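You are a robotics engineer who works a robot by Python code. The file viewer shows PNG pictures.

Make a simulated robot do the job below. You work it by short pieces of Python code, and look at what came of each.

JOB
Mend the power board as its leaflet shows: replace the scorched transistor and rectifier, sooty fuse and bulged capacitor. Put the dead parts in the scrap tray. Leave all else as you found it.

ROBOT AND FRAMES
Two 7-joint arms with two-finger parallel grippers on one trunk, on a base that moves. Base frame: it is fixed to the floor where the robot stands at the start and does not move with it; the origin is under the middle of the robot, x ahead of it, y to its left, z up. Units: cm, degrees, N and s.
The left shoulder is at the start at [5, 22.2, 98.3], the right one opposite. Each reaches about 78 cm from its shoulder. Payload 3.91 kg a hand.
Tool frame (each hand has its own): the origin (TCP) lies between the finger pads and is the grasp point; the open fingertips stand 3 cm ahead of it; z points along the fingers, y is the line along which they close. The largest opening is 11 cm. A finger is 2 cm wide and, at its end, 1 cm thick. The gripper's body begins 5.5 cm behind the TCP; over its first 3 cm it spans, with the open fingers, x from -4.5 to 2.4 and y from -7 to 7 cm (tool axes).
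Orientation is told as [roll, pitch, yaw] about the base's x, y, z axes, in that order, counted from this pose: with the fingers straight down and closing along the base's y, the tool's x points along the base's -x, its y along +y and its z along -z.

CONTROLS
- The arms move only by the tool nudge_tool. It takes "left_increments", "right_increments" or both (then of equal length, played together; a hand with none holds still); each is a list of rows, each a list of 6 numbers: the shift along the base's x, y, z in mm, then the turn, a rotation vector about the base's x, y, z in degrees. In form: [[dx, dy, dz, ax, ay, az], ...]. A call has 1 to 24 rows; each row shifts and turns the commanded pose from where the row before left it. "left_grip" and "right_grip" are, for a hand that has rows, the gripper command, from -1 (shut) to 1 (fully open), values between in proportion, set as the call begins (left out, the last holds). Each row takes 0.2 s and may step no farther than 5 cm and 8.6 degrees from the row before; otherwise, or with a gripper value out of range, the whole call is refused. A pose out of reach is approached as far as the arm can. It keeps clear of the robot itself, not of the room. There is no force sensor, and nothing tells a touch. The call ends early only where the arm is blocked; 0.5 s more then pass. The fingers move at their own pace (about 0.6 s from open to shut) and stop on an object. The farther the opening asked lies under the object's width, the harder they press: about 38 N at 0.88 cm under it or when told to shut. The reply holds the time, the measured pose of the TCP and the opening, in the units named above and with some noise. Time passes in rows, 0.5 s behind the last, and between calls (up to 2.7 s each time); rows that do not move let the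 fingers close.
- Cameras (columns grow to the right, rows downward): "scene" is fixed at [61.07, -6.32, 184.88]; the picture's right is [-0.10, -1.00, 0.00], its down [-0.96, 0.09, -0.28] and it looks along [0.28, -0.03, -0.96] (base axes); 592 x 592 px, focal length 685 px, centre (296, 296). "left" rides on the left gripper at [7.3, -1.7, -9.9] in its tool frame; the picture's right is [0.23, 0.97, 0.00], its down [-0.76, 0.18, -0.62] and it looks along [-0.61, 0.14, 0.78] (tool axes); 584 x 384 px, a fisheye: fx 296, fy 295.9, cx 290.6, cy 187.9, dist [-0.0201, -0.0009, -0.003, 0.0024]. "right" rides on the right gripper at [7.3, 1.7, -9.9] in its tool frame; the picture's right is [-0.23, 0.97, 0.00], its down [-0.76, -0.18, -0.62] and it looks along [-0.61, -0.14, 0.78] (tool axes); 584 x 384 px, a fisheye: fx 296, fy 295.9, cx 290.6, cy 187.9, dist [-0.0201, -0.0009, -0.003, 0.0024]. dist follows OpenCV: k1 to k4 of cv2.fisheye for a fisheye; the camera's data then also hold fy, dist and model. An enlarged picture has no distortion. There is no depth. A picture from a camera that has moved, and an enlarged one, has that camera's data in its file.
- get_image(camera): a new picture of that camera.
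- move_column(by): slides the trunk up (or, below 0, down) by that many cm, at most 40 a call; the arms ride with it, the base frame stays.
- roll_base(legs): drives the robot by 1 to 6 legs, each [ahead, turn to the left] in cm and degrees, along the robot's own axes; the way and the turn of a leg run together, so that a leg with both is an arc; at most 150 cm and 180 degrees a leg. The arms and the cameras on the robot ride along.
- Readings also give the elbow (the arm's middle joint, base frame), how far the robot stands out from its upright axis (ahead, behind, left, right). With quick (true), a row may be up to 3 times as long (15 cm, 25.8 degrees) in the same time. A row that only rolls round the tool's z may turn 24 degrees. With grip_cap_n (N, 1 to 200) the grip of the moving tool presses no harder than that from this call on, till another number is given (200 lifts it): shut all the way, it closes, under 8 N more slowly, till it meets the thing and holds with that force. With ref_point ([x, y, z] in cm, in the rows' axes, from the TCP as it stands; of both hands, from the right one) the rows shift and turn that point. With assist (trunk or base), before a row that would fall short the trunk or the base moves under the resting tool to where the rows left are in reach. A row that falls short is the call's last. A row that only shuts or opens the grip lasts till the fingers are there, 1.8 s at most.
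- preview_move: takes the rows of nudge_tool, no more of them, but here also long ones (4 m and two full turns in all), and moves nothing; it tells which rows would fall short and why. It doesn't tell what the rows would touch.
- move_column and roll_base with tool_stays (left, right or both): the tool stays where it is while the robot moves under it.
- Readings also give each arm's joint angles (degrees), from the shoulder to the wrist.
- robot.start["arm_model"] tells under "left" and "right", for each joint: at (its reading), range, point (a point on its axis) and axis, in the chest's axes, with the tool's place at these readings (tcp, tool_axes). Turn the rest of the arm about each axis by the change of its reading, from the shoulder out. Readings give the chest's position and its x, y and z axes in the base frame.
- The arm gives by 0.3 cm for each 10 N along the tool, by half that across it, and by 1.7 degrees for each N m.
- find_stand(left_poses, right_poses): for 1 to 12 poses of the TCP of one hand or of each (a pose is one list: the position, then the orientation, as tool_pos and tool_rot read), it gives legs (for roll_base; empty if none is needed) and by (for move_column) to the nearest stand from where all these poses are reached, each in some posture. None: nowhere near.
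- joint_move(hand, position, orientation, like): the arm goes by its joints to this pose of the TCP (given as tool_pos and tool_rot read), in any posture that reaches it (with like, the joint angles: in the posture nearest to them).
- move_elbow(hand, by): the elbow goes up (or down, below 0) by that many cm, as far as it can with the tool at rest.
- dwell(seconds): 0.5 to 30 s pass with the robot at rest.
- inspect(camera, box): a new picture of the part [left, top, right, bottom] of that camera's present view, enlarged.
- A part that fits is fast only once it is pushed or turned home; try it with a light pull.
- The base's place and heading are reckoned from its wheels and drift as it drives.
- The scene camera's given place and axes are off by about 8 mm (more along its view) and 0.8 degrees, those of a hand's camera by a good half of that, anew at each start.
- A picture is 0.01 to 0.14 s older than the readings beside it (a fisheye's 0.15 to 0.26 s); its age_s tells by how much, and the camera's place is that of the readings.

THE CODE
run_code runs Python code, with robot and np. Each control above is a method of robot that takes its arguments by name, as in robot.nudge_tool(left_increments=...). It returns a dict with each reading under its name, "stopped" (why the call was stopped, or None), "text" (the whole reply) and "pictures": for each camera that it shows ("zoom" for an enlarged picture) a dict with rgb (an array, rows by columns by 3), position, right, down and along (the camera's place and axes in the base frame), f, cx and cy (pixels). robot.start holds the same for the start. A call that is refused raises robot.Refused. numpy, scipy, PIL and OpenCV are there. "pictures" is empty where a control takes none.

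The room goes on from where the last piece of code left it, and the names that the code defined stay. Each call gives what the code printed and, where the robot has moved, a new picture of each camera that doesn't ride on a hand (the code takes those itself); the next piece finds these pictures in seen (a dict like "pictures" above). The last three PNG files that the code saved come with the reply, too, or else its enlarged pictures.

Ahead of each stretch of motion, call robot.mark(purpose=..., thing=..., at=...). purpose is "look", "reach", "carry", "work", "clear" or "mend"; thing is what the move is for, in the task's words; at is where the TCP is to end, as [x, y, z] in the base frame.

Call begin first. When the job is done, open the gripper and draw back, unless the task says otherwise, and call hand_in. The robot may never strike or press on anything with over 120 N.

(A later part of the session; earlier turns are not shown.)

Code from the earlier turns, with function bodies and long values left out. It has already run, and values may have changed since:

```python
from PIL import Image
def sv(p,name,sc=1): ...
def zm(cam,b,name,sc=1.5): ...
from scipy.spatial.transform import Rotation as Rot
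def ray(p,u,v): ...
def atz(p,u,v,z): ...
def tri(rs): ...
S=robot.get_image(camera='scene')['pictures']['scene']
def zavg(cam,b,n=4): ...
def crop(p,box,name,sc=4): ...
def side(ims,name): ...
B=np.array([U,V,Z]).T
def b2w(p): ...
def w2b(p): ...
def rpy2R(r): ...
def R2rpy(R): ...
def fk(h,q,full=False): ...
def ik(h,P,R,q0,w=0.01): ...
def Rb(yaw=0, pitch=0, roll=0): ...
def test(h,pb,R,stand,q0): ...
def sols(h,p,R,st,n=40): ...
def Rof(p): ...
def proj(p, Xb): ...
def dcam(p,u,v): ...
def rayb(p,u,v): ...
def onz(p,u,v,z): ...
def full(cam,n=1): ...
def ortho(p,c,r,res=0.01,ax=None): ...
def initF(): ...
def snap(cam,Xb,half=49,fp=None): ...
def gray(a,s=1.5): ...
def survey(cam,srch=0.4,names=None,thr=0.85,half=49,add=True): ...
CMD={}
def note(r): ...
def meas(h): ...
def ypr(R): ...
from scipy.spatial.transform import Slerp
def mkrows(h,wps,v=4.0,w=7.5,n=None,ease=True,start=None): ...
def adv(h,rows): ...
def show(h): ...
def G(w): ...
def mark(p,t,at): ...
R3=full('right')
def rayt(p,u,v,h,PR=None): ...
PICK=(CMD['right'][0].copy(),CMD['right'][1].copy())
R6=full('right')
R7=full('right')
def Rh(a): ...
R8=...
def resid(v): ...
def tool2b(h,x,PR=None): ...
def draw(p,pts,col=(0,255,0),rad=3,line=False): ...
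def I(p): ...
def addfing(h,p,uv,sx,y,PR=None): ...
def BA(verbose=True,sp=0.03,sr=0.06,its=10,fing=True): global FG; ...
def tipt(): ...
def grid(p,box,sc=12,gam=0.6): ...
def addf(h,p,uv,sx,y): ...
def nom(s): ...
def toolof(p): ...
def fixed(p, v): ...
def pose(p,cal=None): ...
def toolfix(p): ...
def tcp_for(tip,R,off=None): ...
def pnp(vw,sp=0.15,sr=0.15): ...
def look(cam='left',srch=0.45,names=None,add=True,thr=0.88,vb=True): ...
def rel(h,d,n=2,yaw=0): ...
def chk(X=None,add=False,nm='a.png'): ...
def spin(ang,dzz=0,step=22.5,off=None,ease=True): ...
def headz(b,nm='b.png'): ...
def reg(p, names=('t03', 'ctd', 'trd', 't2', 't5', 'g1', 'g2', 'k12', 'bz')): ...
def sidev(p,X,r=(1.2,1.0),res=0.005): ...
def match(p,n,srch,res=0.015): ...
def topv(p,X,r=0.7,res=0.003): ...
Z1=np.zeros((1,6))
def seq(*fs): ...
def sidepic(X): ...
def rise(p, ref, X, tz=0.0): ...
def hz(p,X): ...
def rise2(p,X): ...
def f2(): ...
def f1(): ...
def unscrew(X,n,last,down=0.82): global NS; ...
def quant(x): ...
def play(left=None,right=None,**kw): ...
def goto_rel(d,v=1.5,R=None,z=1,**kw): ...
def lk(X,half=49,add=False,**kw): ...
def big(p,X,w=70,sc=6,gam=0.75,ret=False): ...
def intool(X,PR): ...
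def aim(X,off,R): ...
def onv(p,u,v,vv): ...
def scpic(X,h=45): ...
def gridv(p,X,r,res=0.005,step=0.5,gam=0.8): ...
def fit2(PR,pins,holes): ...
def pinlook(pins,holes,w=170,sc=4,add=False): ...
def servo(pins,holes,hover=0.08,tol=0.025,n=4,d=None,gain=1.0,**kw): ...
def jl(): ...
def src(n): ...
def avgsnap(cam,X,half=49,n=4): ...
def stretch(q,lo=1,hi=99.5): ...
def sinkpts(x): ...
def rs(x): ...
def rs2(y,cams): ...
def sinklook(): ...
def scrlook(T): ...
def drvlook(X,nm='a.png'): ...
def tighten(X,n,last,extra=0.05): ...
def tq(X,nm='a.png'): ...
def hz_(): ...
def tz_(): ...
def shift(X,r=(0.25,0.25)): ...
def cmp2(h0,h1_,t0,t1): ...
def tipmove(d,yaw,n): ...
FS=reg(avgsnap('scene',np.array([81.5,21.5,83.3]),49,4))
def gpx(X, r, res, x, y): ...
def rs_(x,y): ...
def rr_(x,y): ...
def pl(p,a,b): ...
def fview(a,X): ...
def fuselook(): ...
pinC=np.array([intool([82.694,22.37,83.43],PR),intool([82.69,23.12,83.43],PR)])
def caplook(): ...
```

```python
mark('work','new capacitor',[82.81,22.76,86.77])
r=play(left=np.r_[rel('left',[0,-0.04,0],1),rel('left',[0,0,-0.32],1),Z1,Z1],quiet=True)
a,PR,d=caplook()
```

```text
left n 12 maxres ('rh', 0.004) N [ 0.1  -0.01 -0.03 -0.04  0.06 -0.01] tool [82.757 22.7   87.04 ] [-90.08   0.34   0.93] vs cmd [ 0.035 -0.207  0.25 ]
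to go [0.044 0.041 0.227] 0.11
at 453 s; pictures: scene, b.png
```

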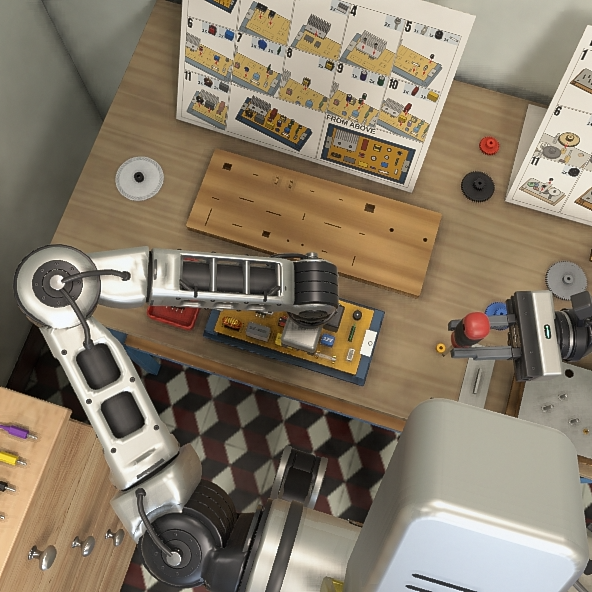

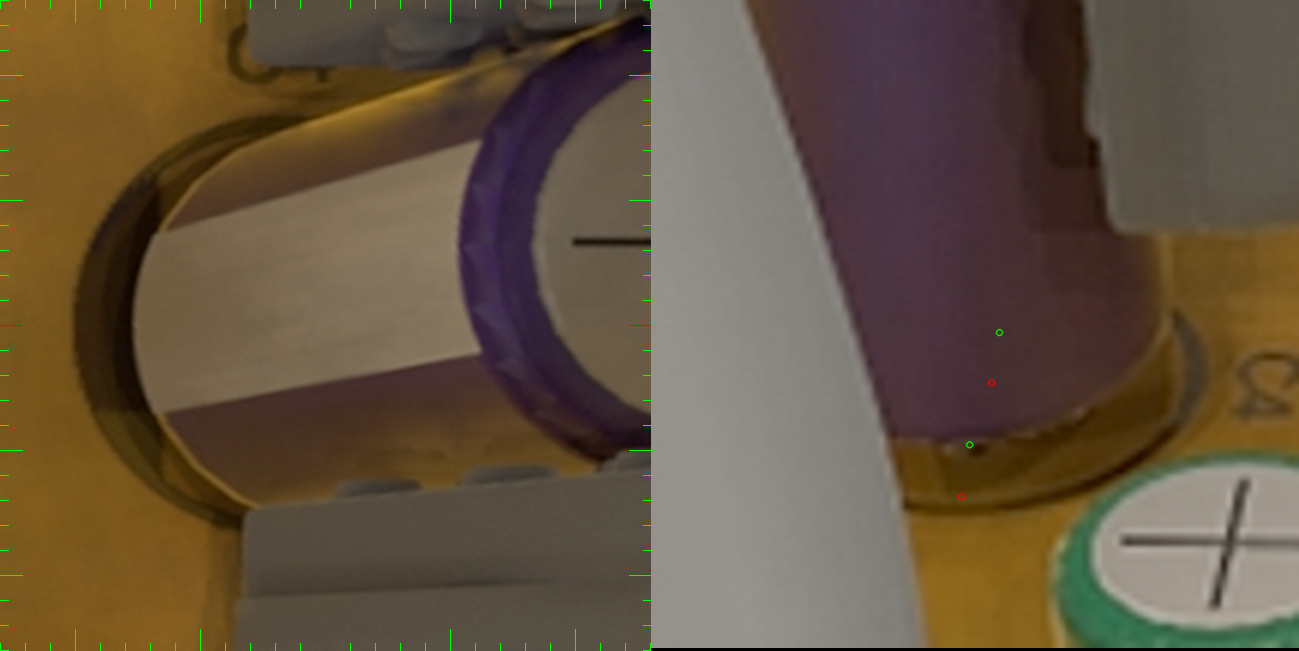

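```python
r=play(left=np.r_[rel('left',[0.03,0.03,-0.5],1),Z1,Z1],quiet=True)
a,PR,d=caplook()
side([gridv(a,np.array([82.774,22.762,85.06]),1.3,0.004),gridv(a,np.array([82.774,22.762,82.555]),1.3,0.004)],'a.png')
```

```text
left n 12 maxres ('trd', 0.003) N [ 0.05  0.04  0.06  0.   -0.05  0.05] tool [82.797 22.748 86.752] [-90.07   0.22   0.85] vs cmd [ 0.046 -0.192  0.462]
to go [0.011 0.002 0.515] 0.11
at 453 s; pictures: scene, b.png, a.png
```

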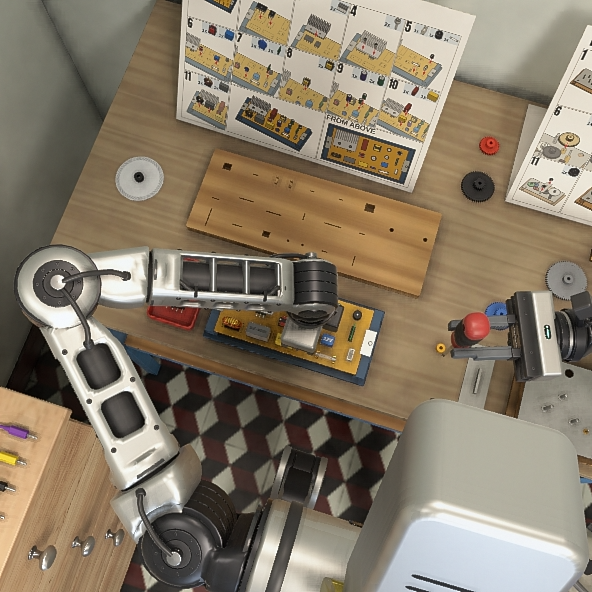

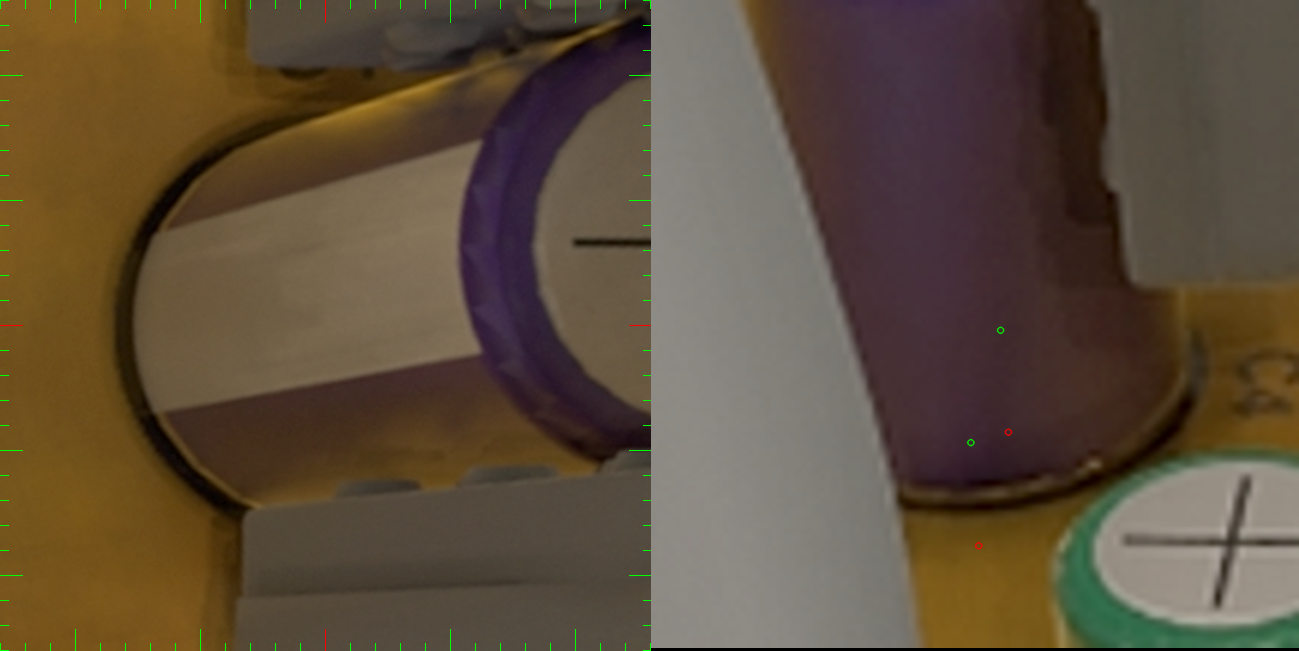

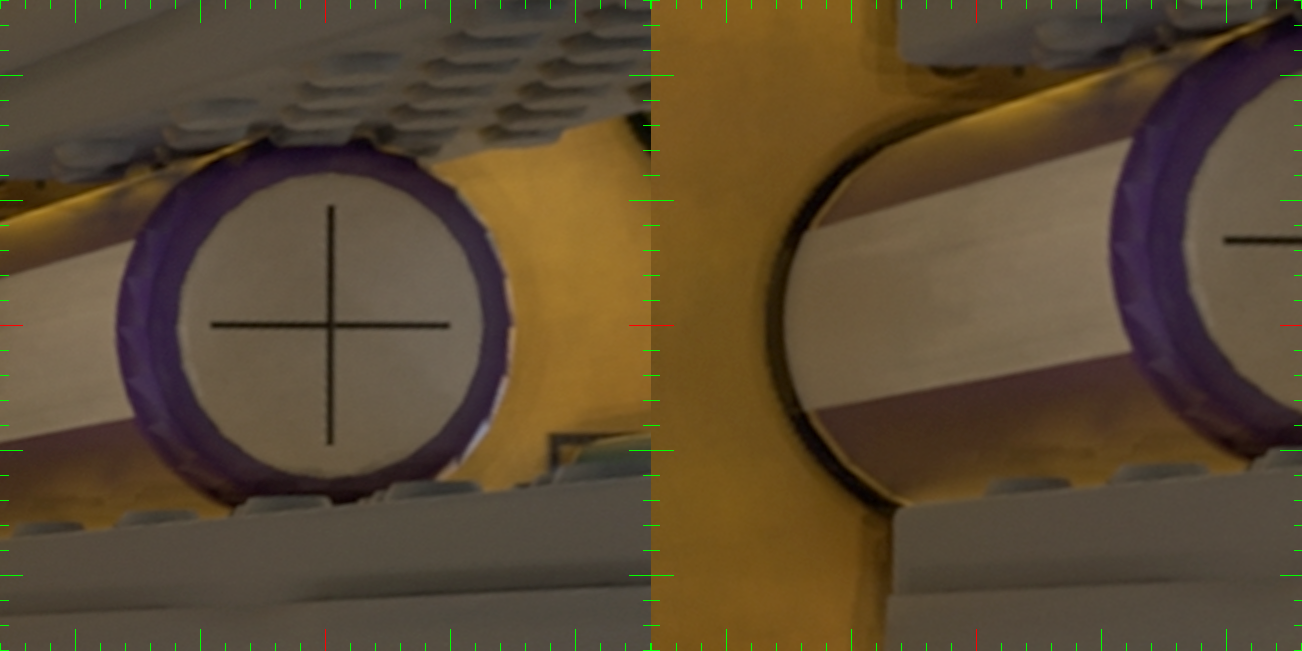

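```python
mark('clear','new capacitor',[82.8,23,92])
play(left=rel('left',[0,0,0.24],1),quiet=True)
P0=CMD['left'][0]
r=play(left=np.r_[Z1,Z1,mkrows('left',[(P0+[0,0,2.0],None),(P0+[0,0.6,5.2],None)],v=1.8),Z1,Z1],lg=G(2.4))
vw,a,PR=lk(np.array([82,21.5,83.5]),75)
b=reg(avgsnap('right',np.array([83.5,25,84]),49,3))
side([I(a).resize((800,800),Image.LANCZOS),I(b).resize((800,800),Image.LANCZOS)],'a.png')
print('PICK',PICK[0],ypr(PICK[1]))
rn=full('right');side([I(R7).resize((876,576)),I(rn).resize((876,576))],'b.png');side([I(R6).resize((876,576)),I(R8).resize((876,576))],'c.png')
for k in ('R3','R4','R5','R6','R7','R8'):
    P,R=toolfix(globals()[k]);print(k,P.round(2),ypr(R).round(1))
```

```text
left t 455.8 pos [82.64 23.38 91.82] err [-0.1  -0.16  0.09] ypr [-90.1   0.1   0.8] rerr [ 0.1 -0.  -0.2] w 2.36 q [ 120.   50. -115.  124.  105.  -79.  -22.] el [ 70.  49. 116.]
left n 14 maxres ('h1', 0.014) N [-0.07  0.05  0.04 -0.02  0.01  0.06] tool [82.749 23.429 91.832] [-90.09   0.1    0.82] vs cmd [ 0.001 -0.108  0.102]
PICK [ 90.384 -47.609  83.195] [-179.5    4.5    0. ]
R3 [ 91.96 -48.71  92.11] [-179.9   -0.5   -0.2]
R4 [ 89.65 -47.32  85.85] [-179.9    4.1   -0.1]
R5 [ 90.44 -47.72  83.19] [-179.8    4.1   -0.2]
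R6 [ 90.25 -47.86  83.28] [-179.8    4.4   -0.2]
R7 [ 89.54 -46.8   91.04] [-179.8    4.4   -0.2]
R8 [84.65  0.98 98.03] [-153.1   89.9  -83.1]
at 456 s; pictures: scene, a.png, b.png, c.png
```

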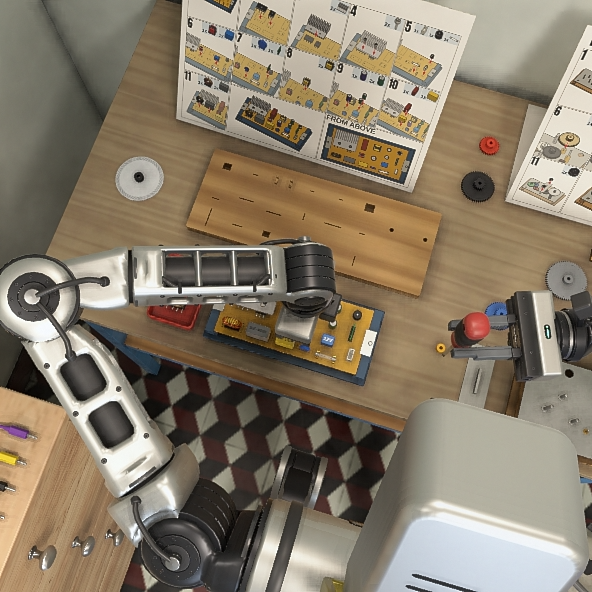

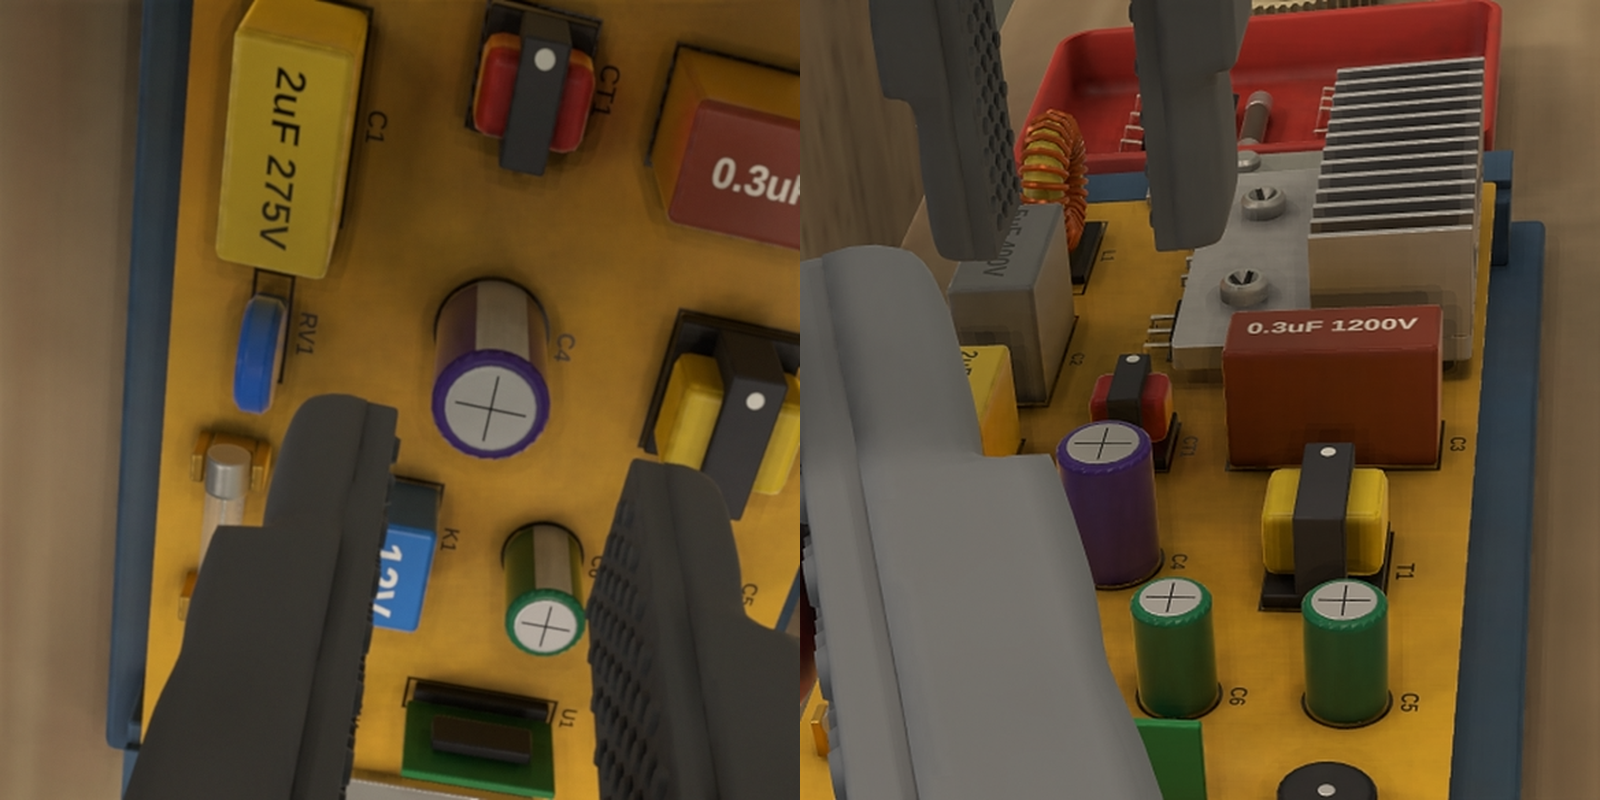

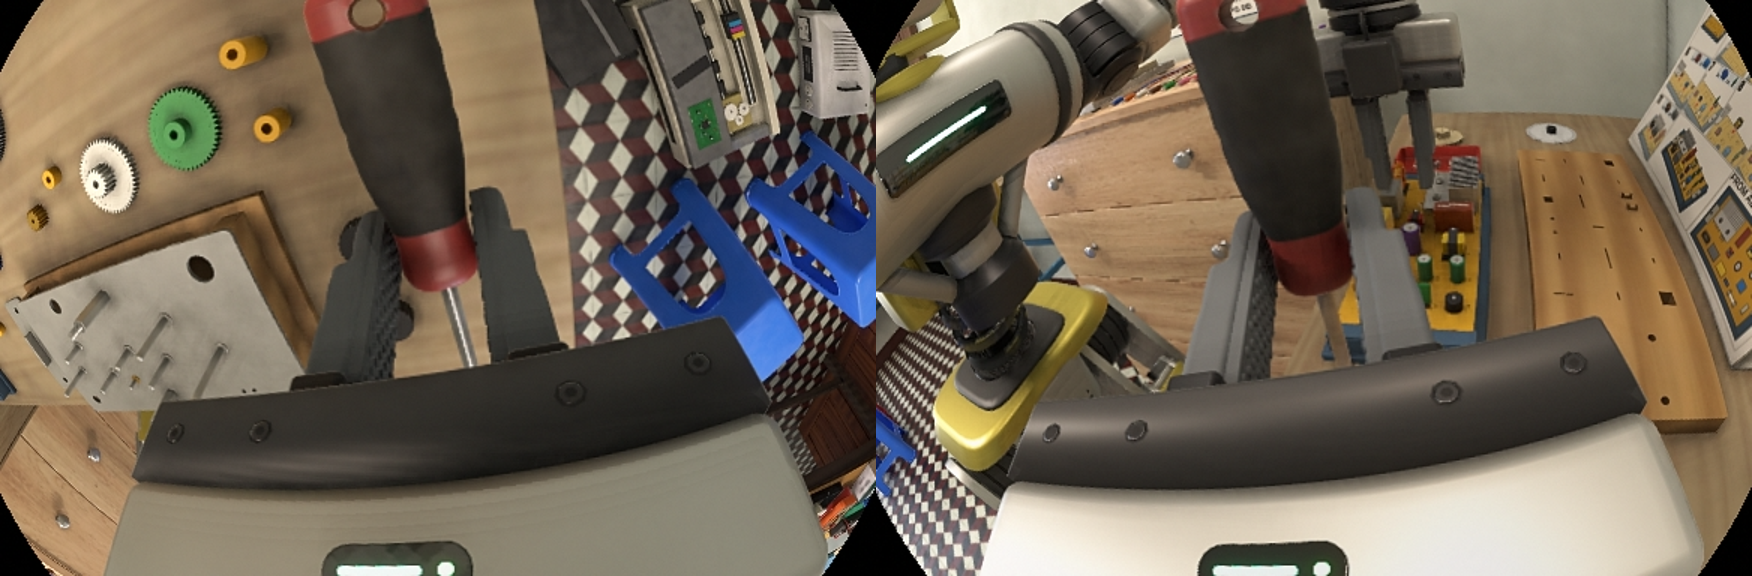

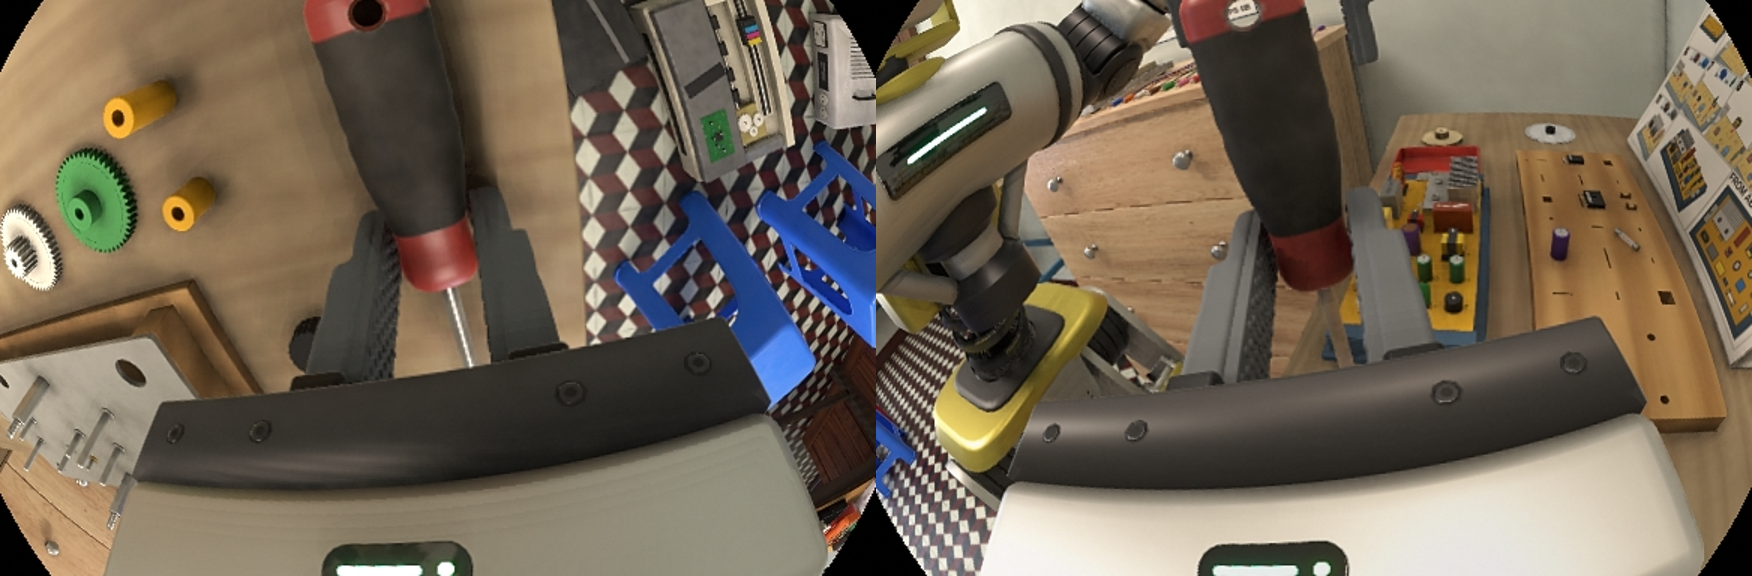

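```python
sl=Slerp([0,1],Rot.from_matrix(np.array([CMD['right'][1],PICK[1]])))
fR=lambda s:sl([s]).as_matrix()[0]
wp=[([86,-15,102],fR(0.22)),([88,-36,100.5],fR(0.75)),([89.6,-46.4,92],fR(1.0)),(PICK[0]+[-0.1,0.05,3.0],PICK[1]),(PICK[0]+[0,0,1.2],PICK[1])]
rowsR=mkrows('right',wp,v=4.2,w=8.0)
P,R=CMD['right'];P=P.copy()
for row in rowsR:
    P=P+w2b(row[:3])/10;R=Rot.from_rotvec(np.radians(row[3:])).as_matrix()@R
    f=lambda x:(P+B.T@R@np.array(x,float)).round(1)
    print(P.round(1),'tip',f([-12,0,1.8]),'butt',f([10,0,1.8]),'cam',f([8,1.7,-10]),'wrist',f([0,0,-20]))
pv=robot.preview_move(right_increments=rowsR.tolist());print(len(rowsR),pv['text'][:400])
print(robot.start['left_tool_pos'],w2b(robot.start['left_tool_pos']),robot.start['left_tool_rot'],w2b(robot.start['right_tool_pos']))
I(S).resize((1000,1000)).save('a.png')
```

```text
[84.9 -1.2 98.7] tip [84.   0.1 86.6] butt [ 84.6   0.9 108.6] cam [ 89.8  -9.9 106.9] wrist [ 91.  -20.2  99.2]
[ 85.2  -5.5 100. ] tip [83.8 -5.  88. ] butt [ 85.7  -2.7 109.8] cam [ 89.8 -14.  108.6] wrist [ 89.8 -24.9 101.8]
[ 85.5  -9.5 101.2] tip [83.5 -9.9 89.2] butt [ 86.7  -6.1 110.6] cam [ 89.9 -17.7 110.2] wrist [ 88.7 -29.1 104.2]
[ 85.8 -13.2 101.9] tip [ 83.1 -14.2  90.1] butt [ 87.8  -9.1 111. ] cam [ 90.1 -21.  111.3] wrist [ 87.6 -32.6 106.2]
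[ 86.1 -16.3 102. ] tip [ 82.6 -18.   90.5] butt [ 89.  -11.8 110.6] cam [ 90.2 -23.7 111.7] wrist [ 86.5 -35.4 107.8]
[ 86.4 -19.1 102. ] tip [ 82.  -21.4  90.9] butt [ 90.1 -14.1 110. ] cam [ 90.4 -26.  112.1] wrist [ 85.4 -37.6 109.4]
[ 86.6 -21.6 101.9] tip [ 81.4 -24.4  91.3] butt [ 91.2 -16.4 109.3] cam [ 90.6 -28.1 112.3] wrist [ 84.5 -39.4 110.9]
[ 86.8 -24.  101.8] tip [ 80.7 -27.1  91.7] butt [ 92.3 -18.6 108.4] cam [ 90.9 -29.9 112.5] wrist [ 83.7 -40.7 112.4]
[ 87.  -26.2 101.6] tip [ 80.1 -29.6  92.2] butt [ 93.4 -20.9 107.5] cam [ 91.2 -31.6 112.6] wrist [ 83.1 -41.6 113.8]
[ 87.2 -28.4 101.4] tip [ 79.4 -31.8  92.7] butt [ 94.3 -23.2 106.4] cam [ 91.6 -33.2 112.6] wrist [ 82.7 -42.3 115.1]
[ 87.4 -30.5 101.2] tip [ 78.9 -33.9  93.3] butt [ 95.3 -25.6 105.4] cam [ 92.  -34.8 112.5] wrist [ 82.6 -42.9 116.2]
[ 87.6 -32.7 101. ] tip [ 78.4 -35.9  93.8] butt [ 96.1 -28.3 104.2] cam [ 92.5 -36.5 112.3] wrist [ 82.7 -43.3 117.2]
[ 87.9 -35.  100.6] tip [ 78.  -37.9  94.3] butt [ 96.9 -31.1 103.1] cam [ 93.1 -38.3 112. ] wrist [ 83.1 -43.8 118. ]
[ 88.2 -37.5 100.1] tip [ 77.7 -40.   94.6] butt [ 97.7 -34.3 101.7] cam [ 93.8 -40.4 111.4] wrist [ 83.7 -44.4 118.3]
[ 88.5 -40.4  98.6] tip [ 77.5 -42.4  93.9] butt [ 98.4 -38.   99.4] cam [ 94.6 -42.9 109.8] wrist [ 84.6 -45.3 117.6]
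[ 88.9 -43.2  96.4] tip [ 77.5 -44.6  92.5] butt [ 99.  -41.6  96.4] cam [ 95.4 -45.3 107.4] wrist [ 85.7 -46.2 115.9]
[ 89.3 -45.5  93.7] tip [ 77.6 -46.1  90.5] butt [ 99.5 -44.8  93. ] cam [ 96.3 -47.3 104.4] wrist [ 87.1 -46.6 113.5]
[ 89.8 -46.8  90.6] tip [ 78.  -46.9  87.9] butt [ 99.9 -46.7  89.6] cam [ 97.  -48.5 101.2] wrist [ 88.2 -46.9 110.6]
[ 90.3 -47.5  86.4] tip [ 78.4 -47.6  83.7] butt [100.4 -47.5  85.4] cam [ 97.5 -49.2  97. ] wrist [ 88.7 -47.6 106.4]
[ 90.4 -47.6  84.4] tip [ 78.6 -47.7  81.7] butt [100.5 -47.5  83.4] cam [ 97.6 -49.2  95. ] wrist [ 88.8 -47.6 104.3]
20 every row is in reach
[44.89, 12.35, 103.2] [ 36.496  28.908 103.2  ] [-0.1, 0.0, 0.1] [ 34.19   -0.772 102.83 ]
at 456 s; pictures: scene, a.png
```

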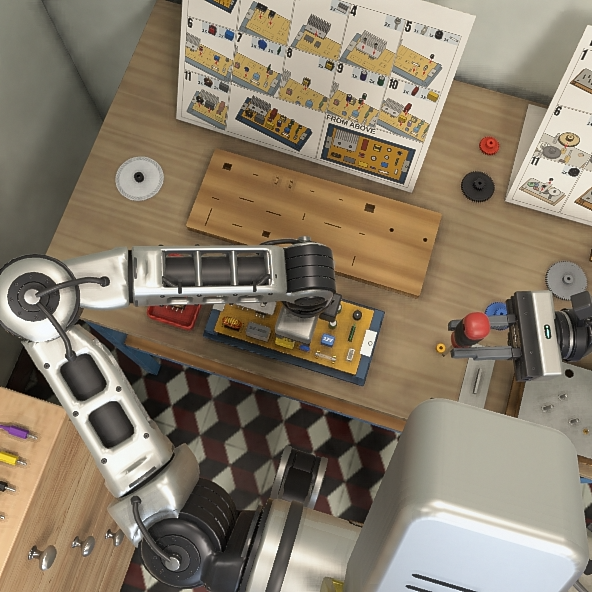

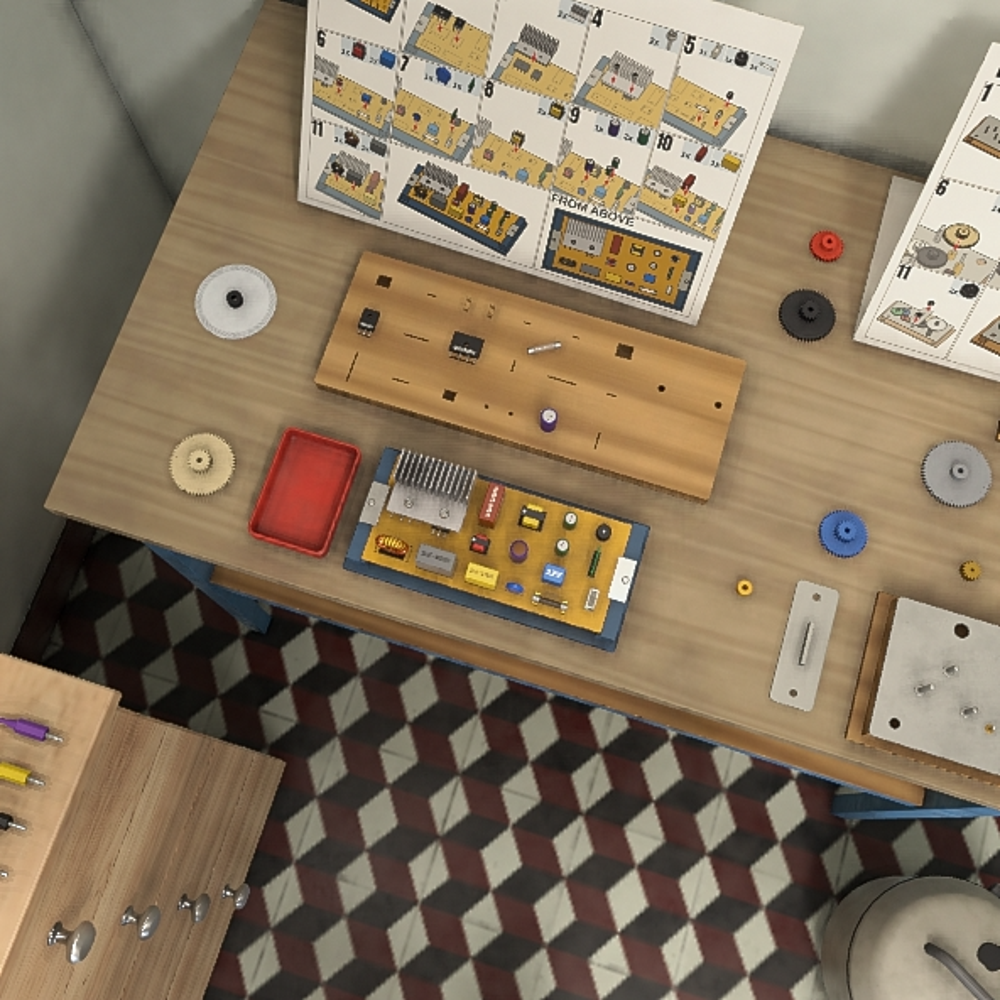

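```python
mark('carry','screwdriver',PICK[0])
rowsL=mkrows('left',[([82.6,26,97],Rb(-89)),([82,31,103.5],Rb(-88))],v=2.5)
r=play(left=rowsL,right=np.r_[rowsR,Z1,Z1],lg=G(6))
rn=full('right');side([I(R6).resize((876,576)),I(rn).resize((876,576))],'b.png')
print(toolfix(rn)[0])
```

```text
left t 460.4 pos [ 81.98  31.01 103.67] err [-0.02  0.01  0.17] ypr [-88.4   0.2   0.2] rerr [ 0.2 -0.2 -0.4] w 5.99 q [ 133.   62. -108.  117.  116.  -99.  -35.] el [ 64.  53. 117.]
right t 460.4 pos [ 90.13 -47.76  84.31] err [-0.25 -0.15 -0.08] ypr [-179.7    4.6    0.3] rerr [-0.3 -0.1 -0.2] w 2.58 q [ 102.   79. -112.   80.  -86.   76.    0.] el [ 60. -46. 108.]
[ 90.296 -47.864  84.349]
at 460 s; pictures: scene, b.png
```

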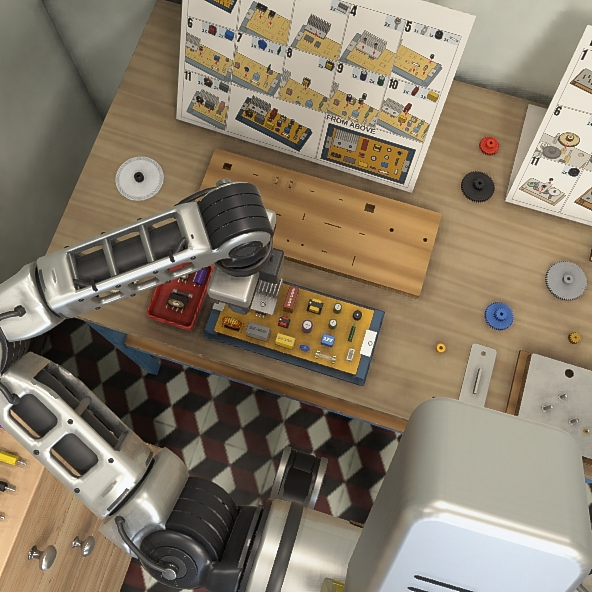

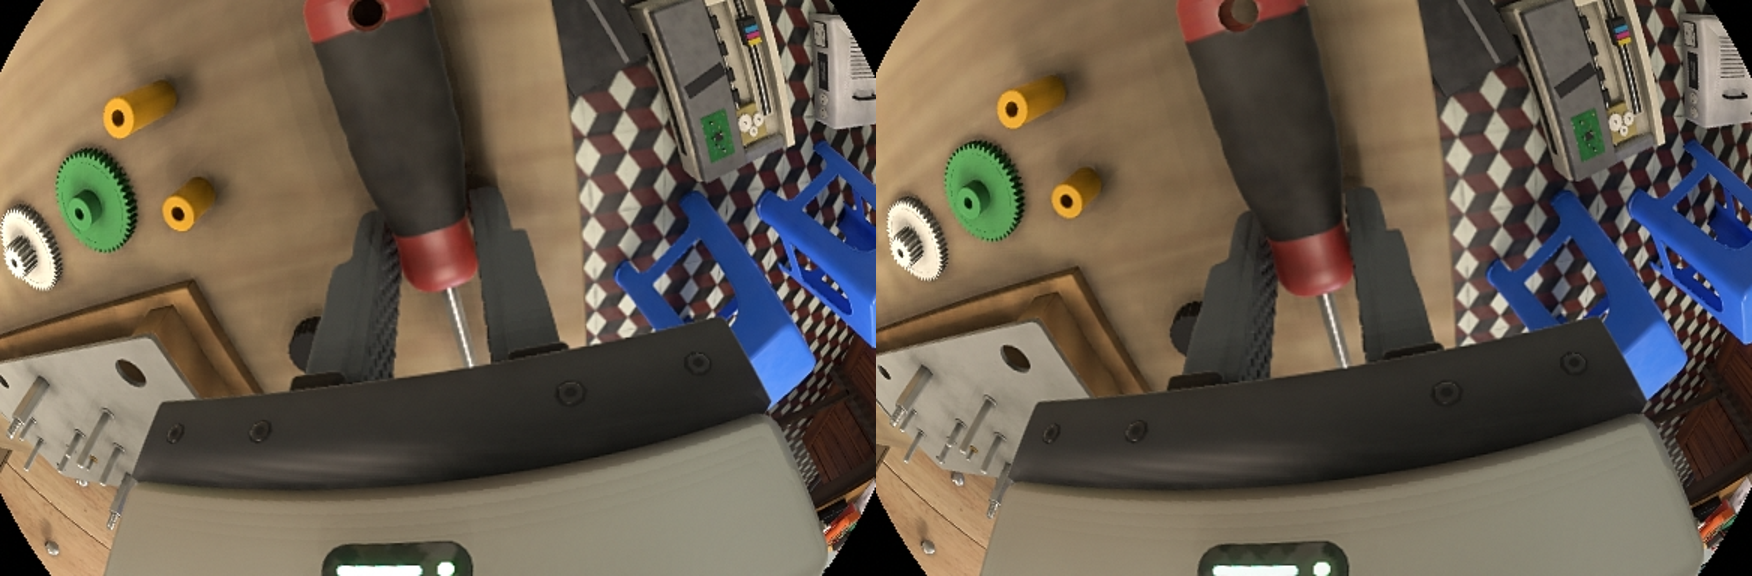

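```python
r=play(right=np.r_[rel('right',[0.03,0.03,-0.75],1),rel('right',[0,0,-0.4],1),Z1])
mark('clear','screwdriver',[88,-45,100])
P0=CMD['right'][0]
r=play(right=np.r_[Z1,Z1,Z1,mkrows('right',[(P0+[0,0,4.5],None),(P0+[-1,1,10],None),(P0+[-2.5,3,17],None)],v=3.0),Z1,Z1],rg=G(4.6))
rn=full('right');side([I(R3).resize((876,576)),I(rn).resize((876,576))],'b.png')
X=np.array([88,-45,81.5])
side([I(ortho(R3,X,(14,10),0.035)),I(ortho(rn,X,(14,10),0.035))],'c.png')
vw=look(add=False);a=fixed(snap('left',np.array([83,26,83]),125),vw);I(a).resize((1168,1168),Image.LANCZOS).save('a.png')
```

```text
right t 461.1 pos [ 90.28 -47.63  83.16] err [-0.13 -0.06 -0.08] ypr [-179.7    4.6    0.2] rerr [-0.2 -0.1 -0.2] w 2.58 q [ 101.   79. -111.   80.  -86.   75.    1.] el [ 60. -46. 107.]
right t 463.8 pos [ 87.73 -44.86 100.02] err [-0.18 -0.28 -0.22] ypr [-179.7    4.6    0.2] rerr [-0.2 -0.1 -0.2] w 4.55 q [116.  80. -96.  86. -87. 105.   7.] el [ 59. -46. 109.]
left n 19 maxres ('g1', 0.006) N [ 0.09  0.01  0.    0.05 -0.06  0.04] tool [ 82.008  30.94  103.501] [-88.3    0.21   0.13] vs cmd [ 0.005 -0.059  0.001]
at 464 s; pictures: scene, b.png, c.png, a.png
```

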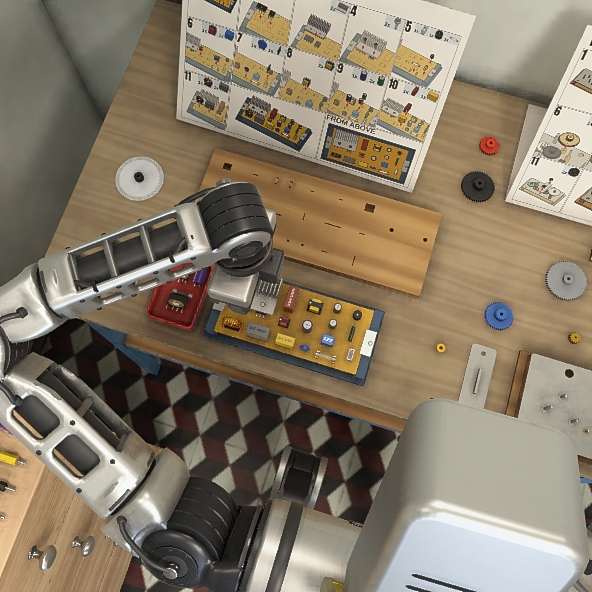

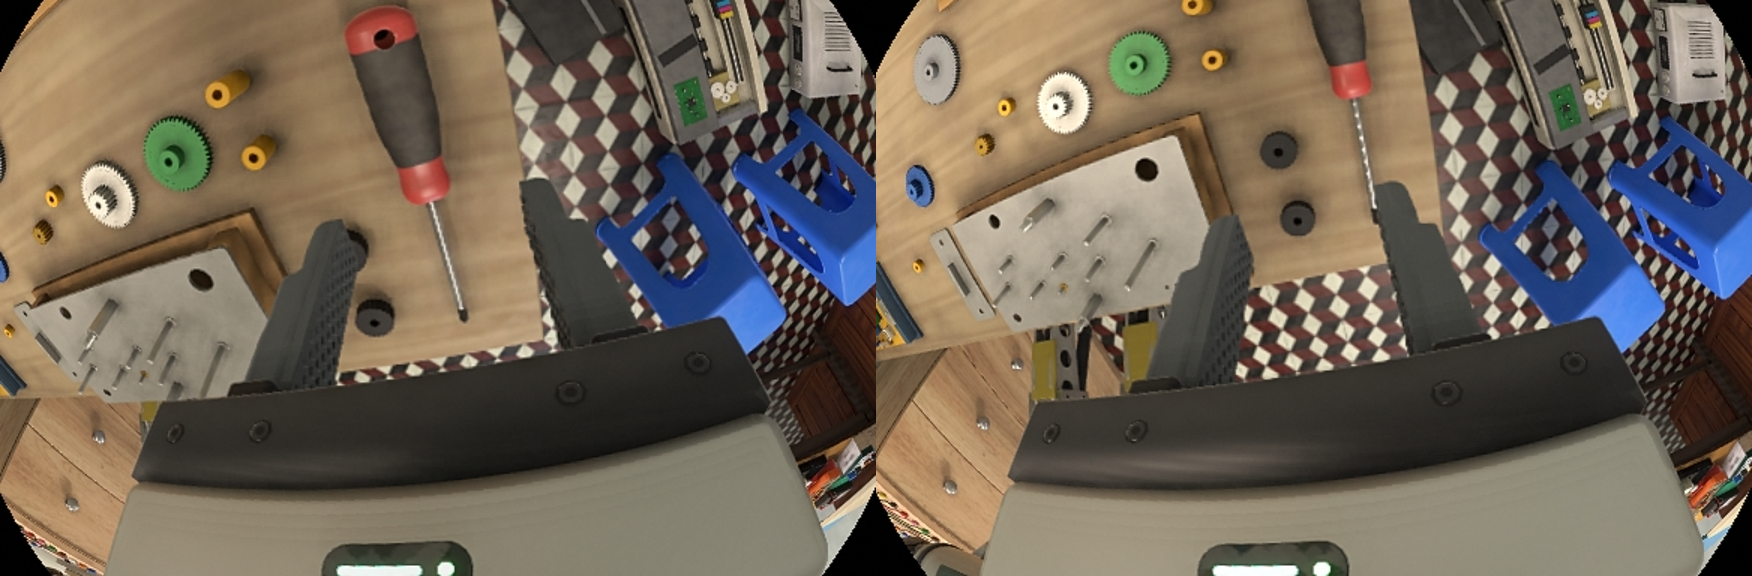

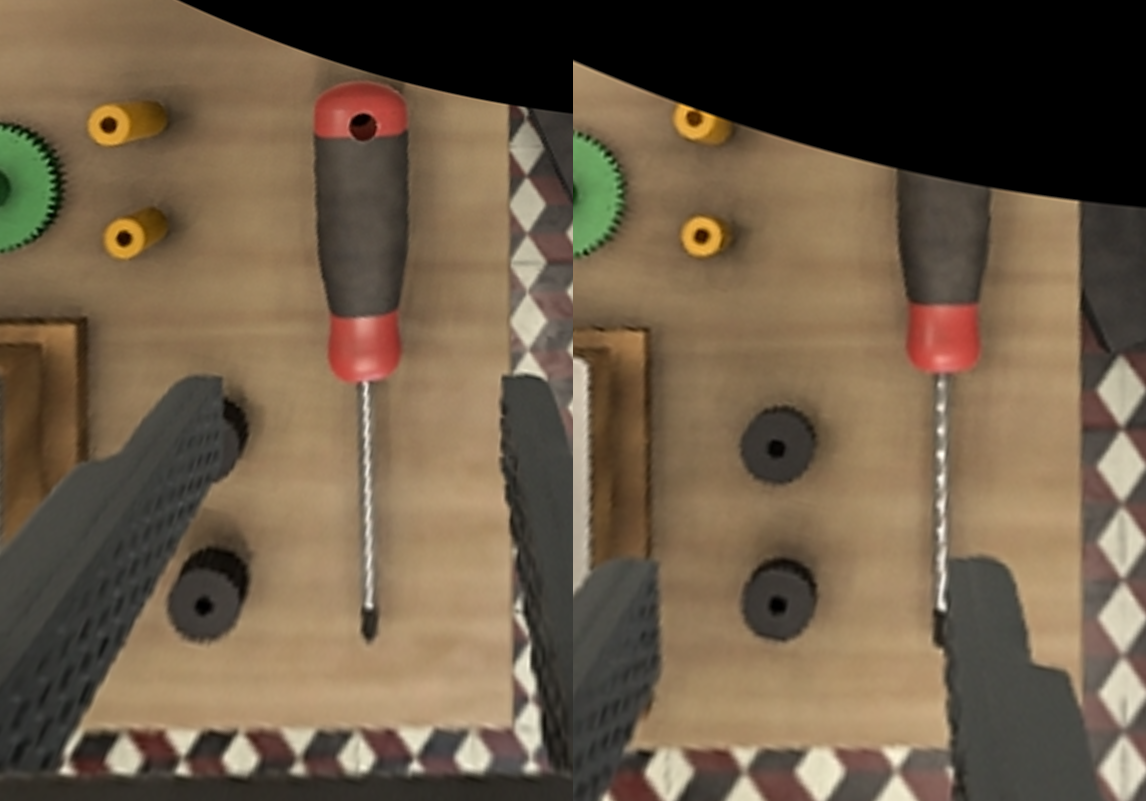

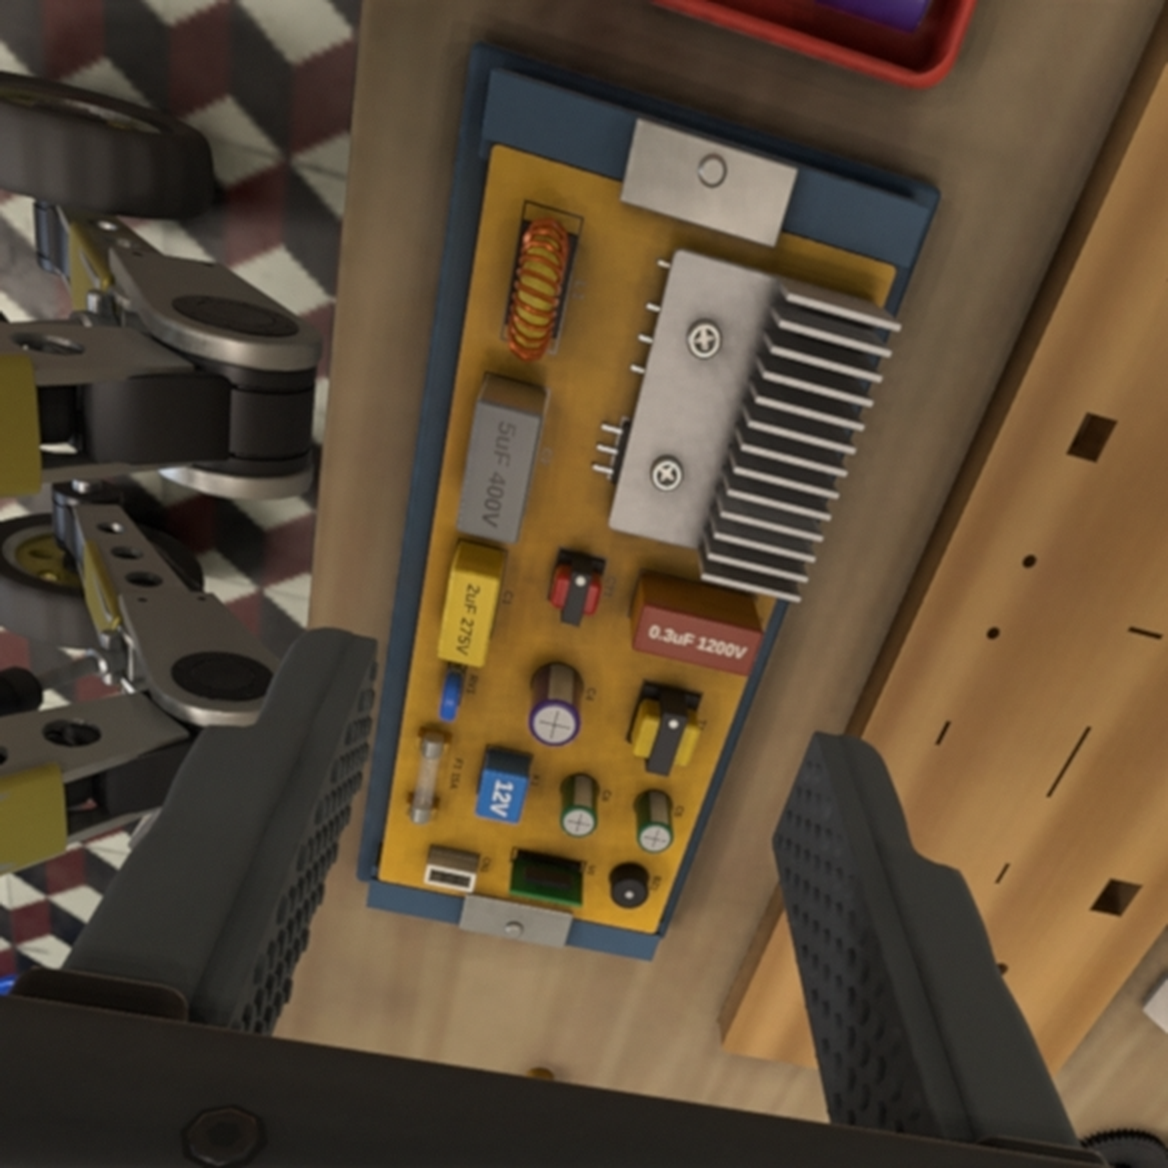

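```python
t_=avgsnap('scene',np.array([82.5,43,80.8]),49,3);f_=reg(avgsnap('scene',np.array([81.5,21.5,83.3]),49,3))
side([I(t_).resize((700,700),Image.LANCZOS),gridv(f_,np.array([81,21,83.3]),(4,5),0.0115)],'a.png')
sn=full('scene');side([I(S).resize((800,800),Image.LANCZOS),I(sn).resize((800,800),Image.LANCZOS)],'b.png')
side([gridv(FS,np.array([81,21,83.3]),(3.2,4.2),0.011),gridv(f_,np.array([81,21,83.3]),(3.2,4.2),0.011)],'c.png')
```

```text
at 464 s; pictures: a.png, b.png, c.png
```

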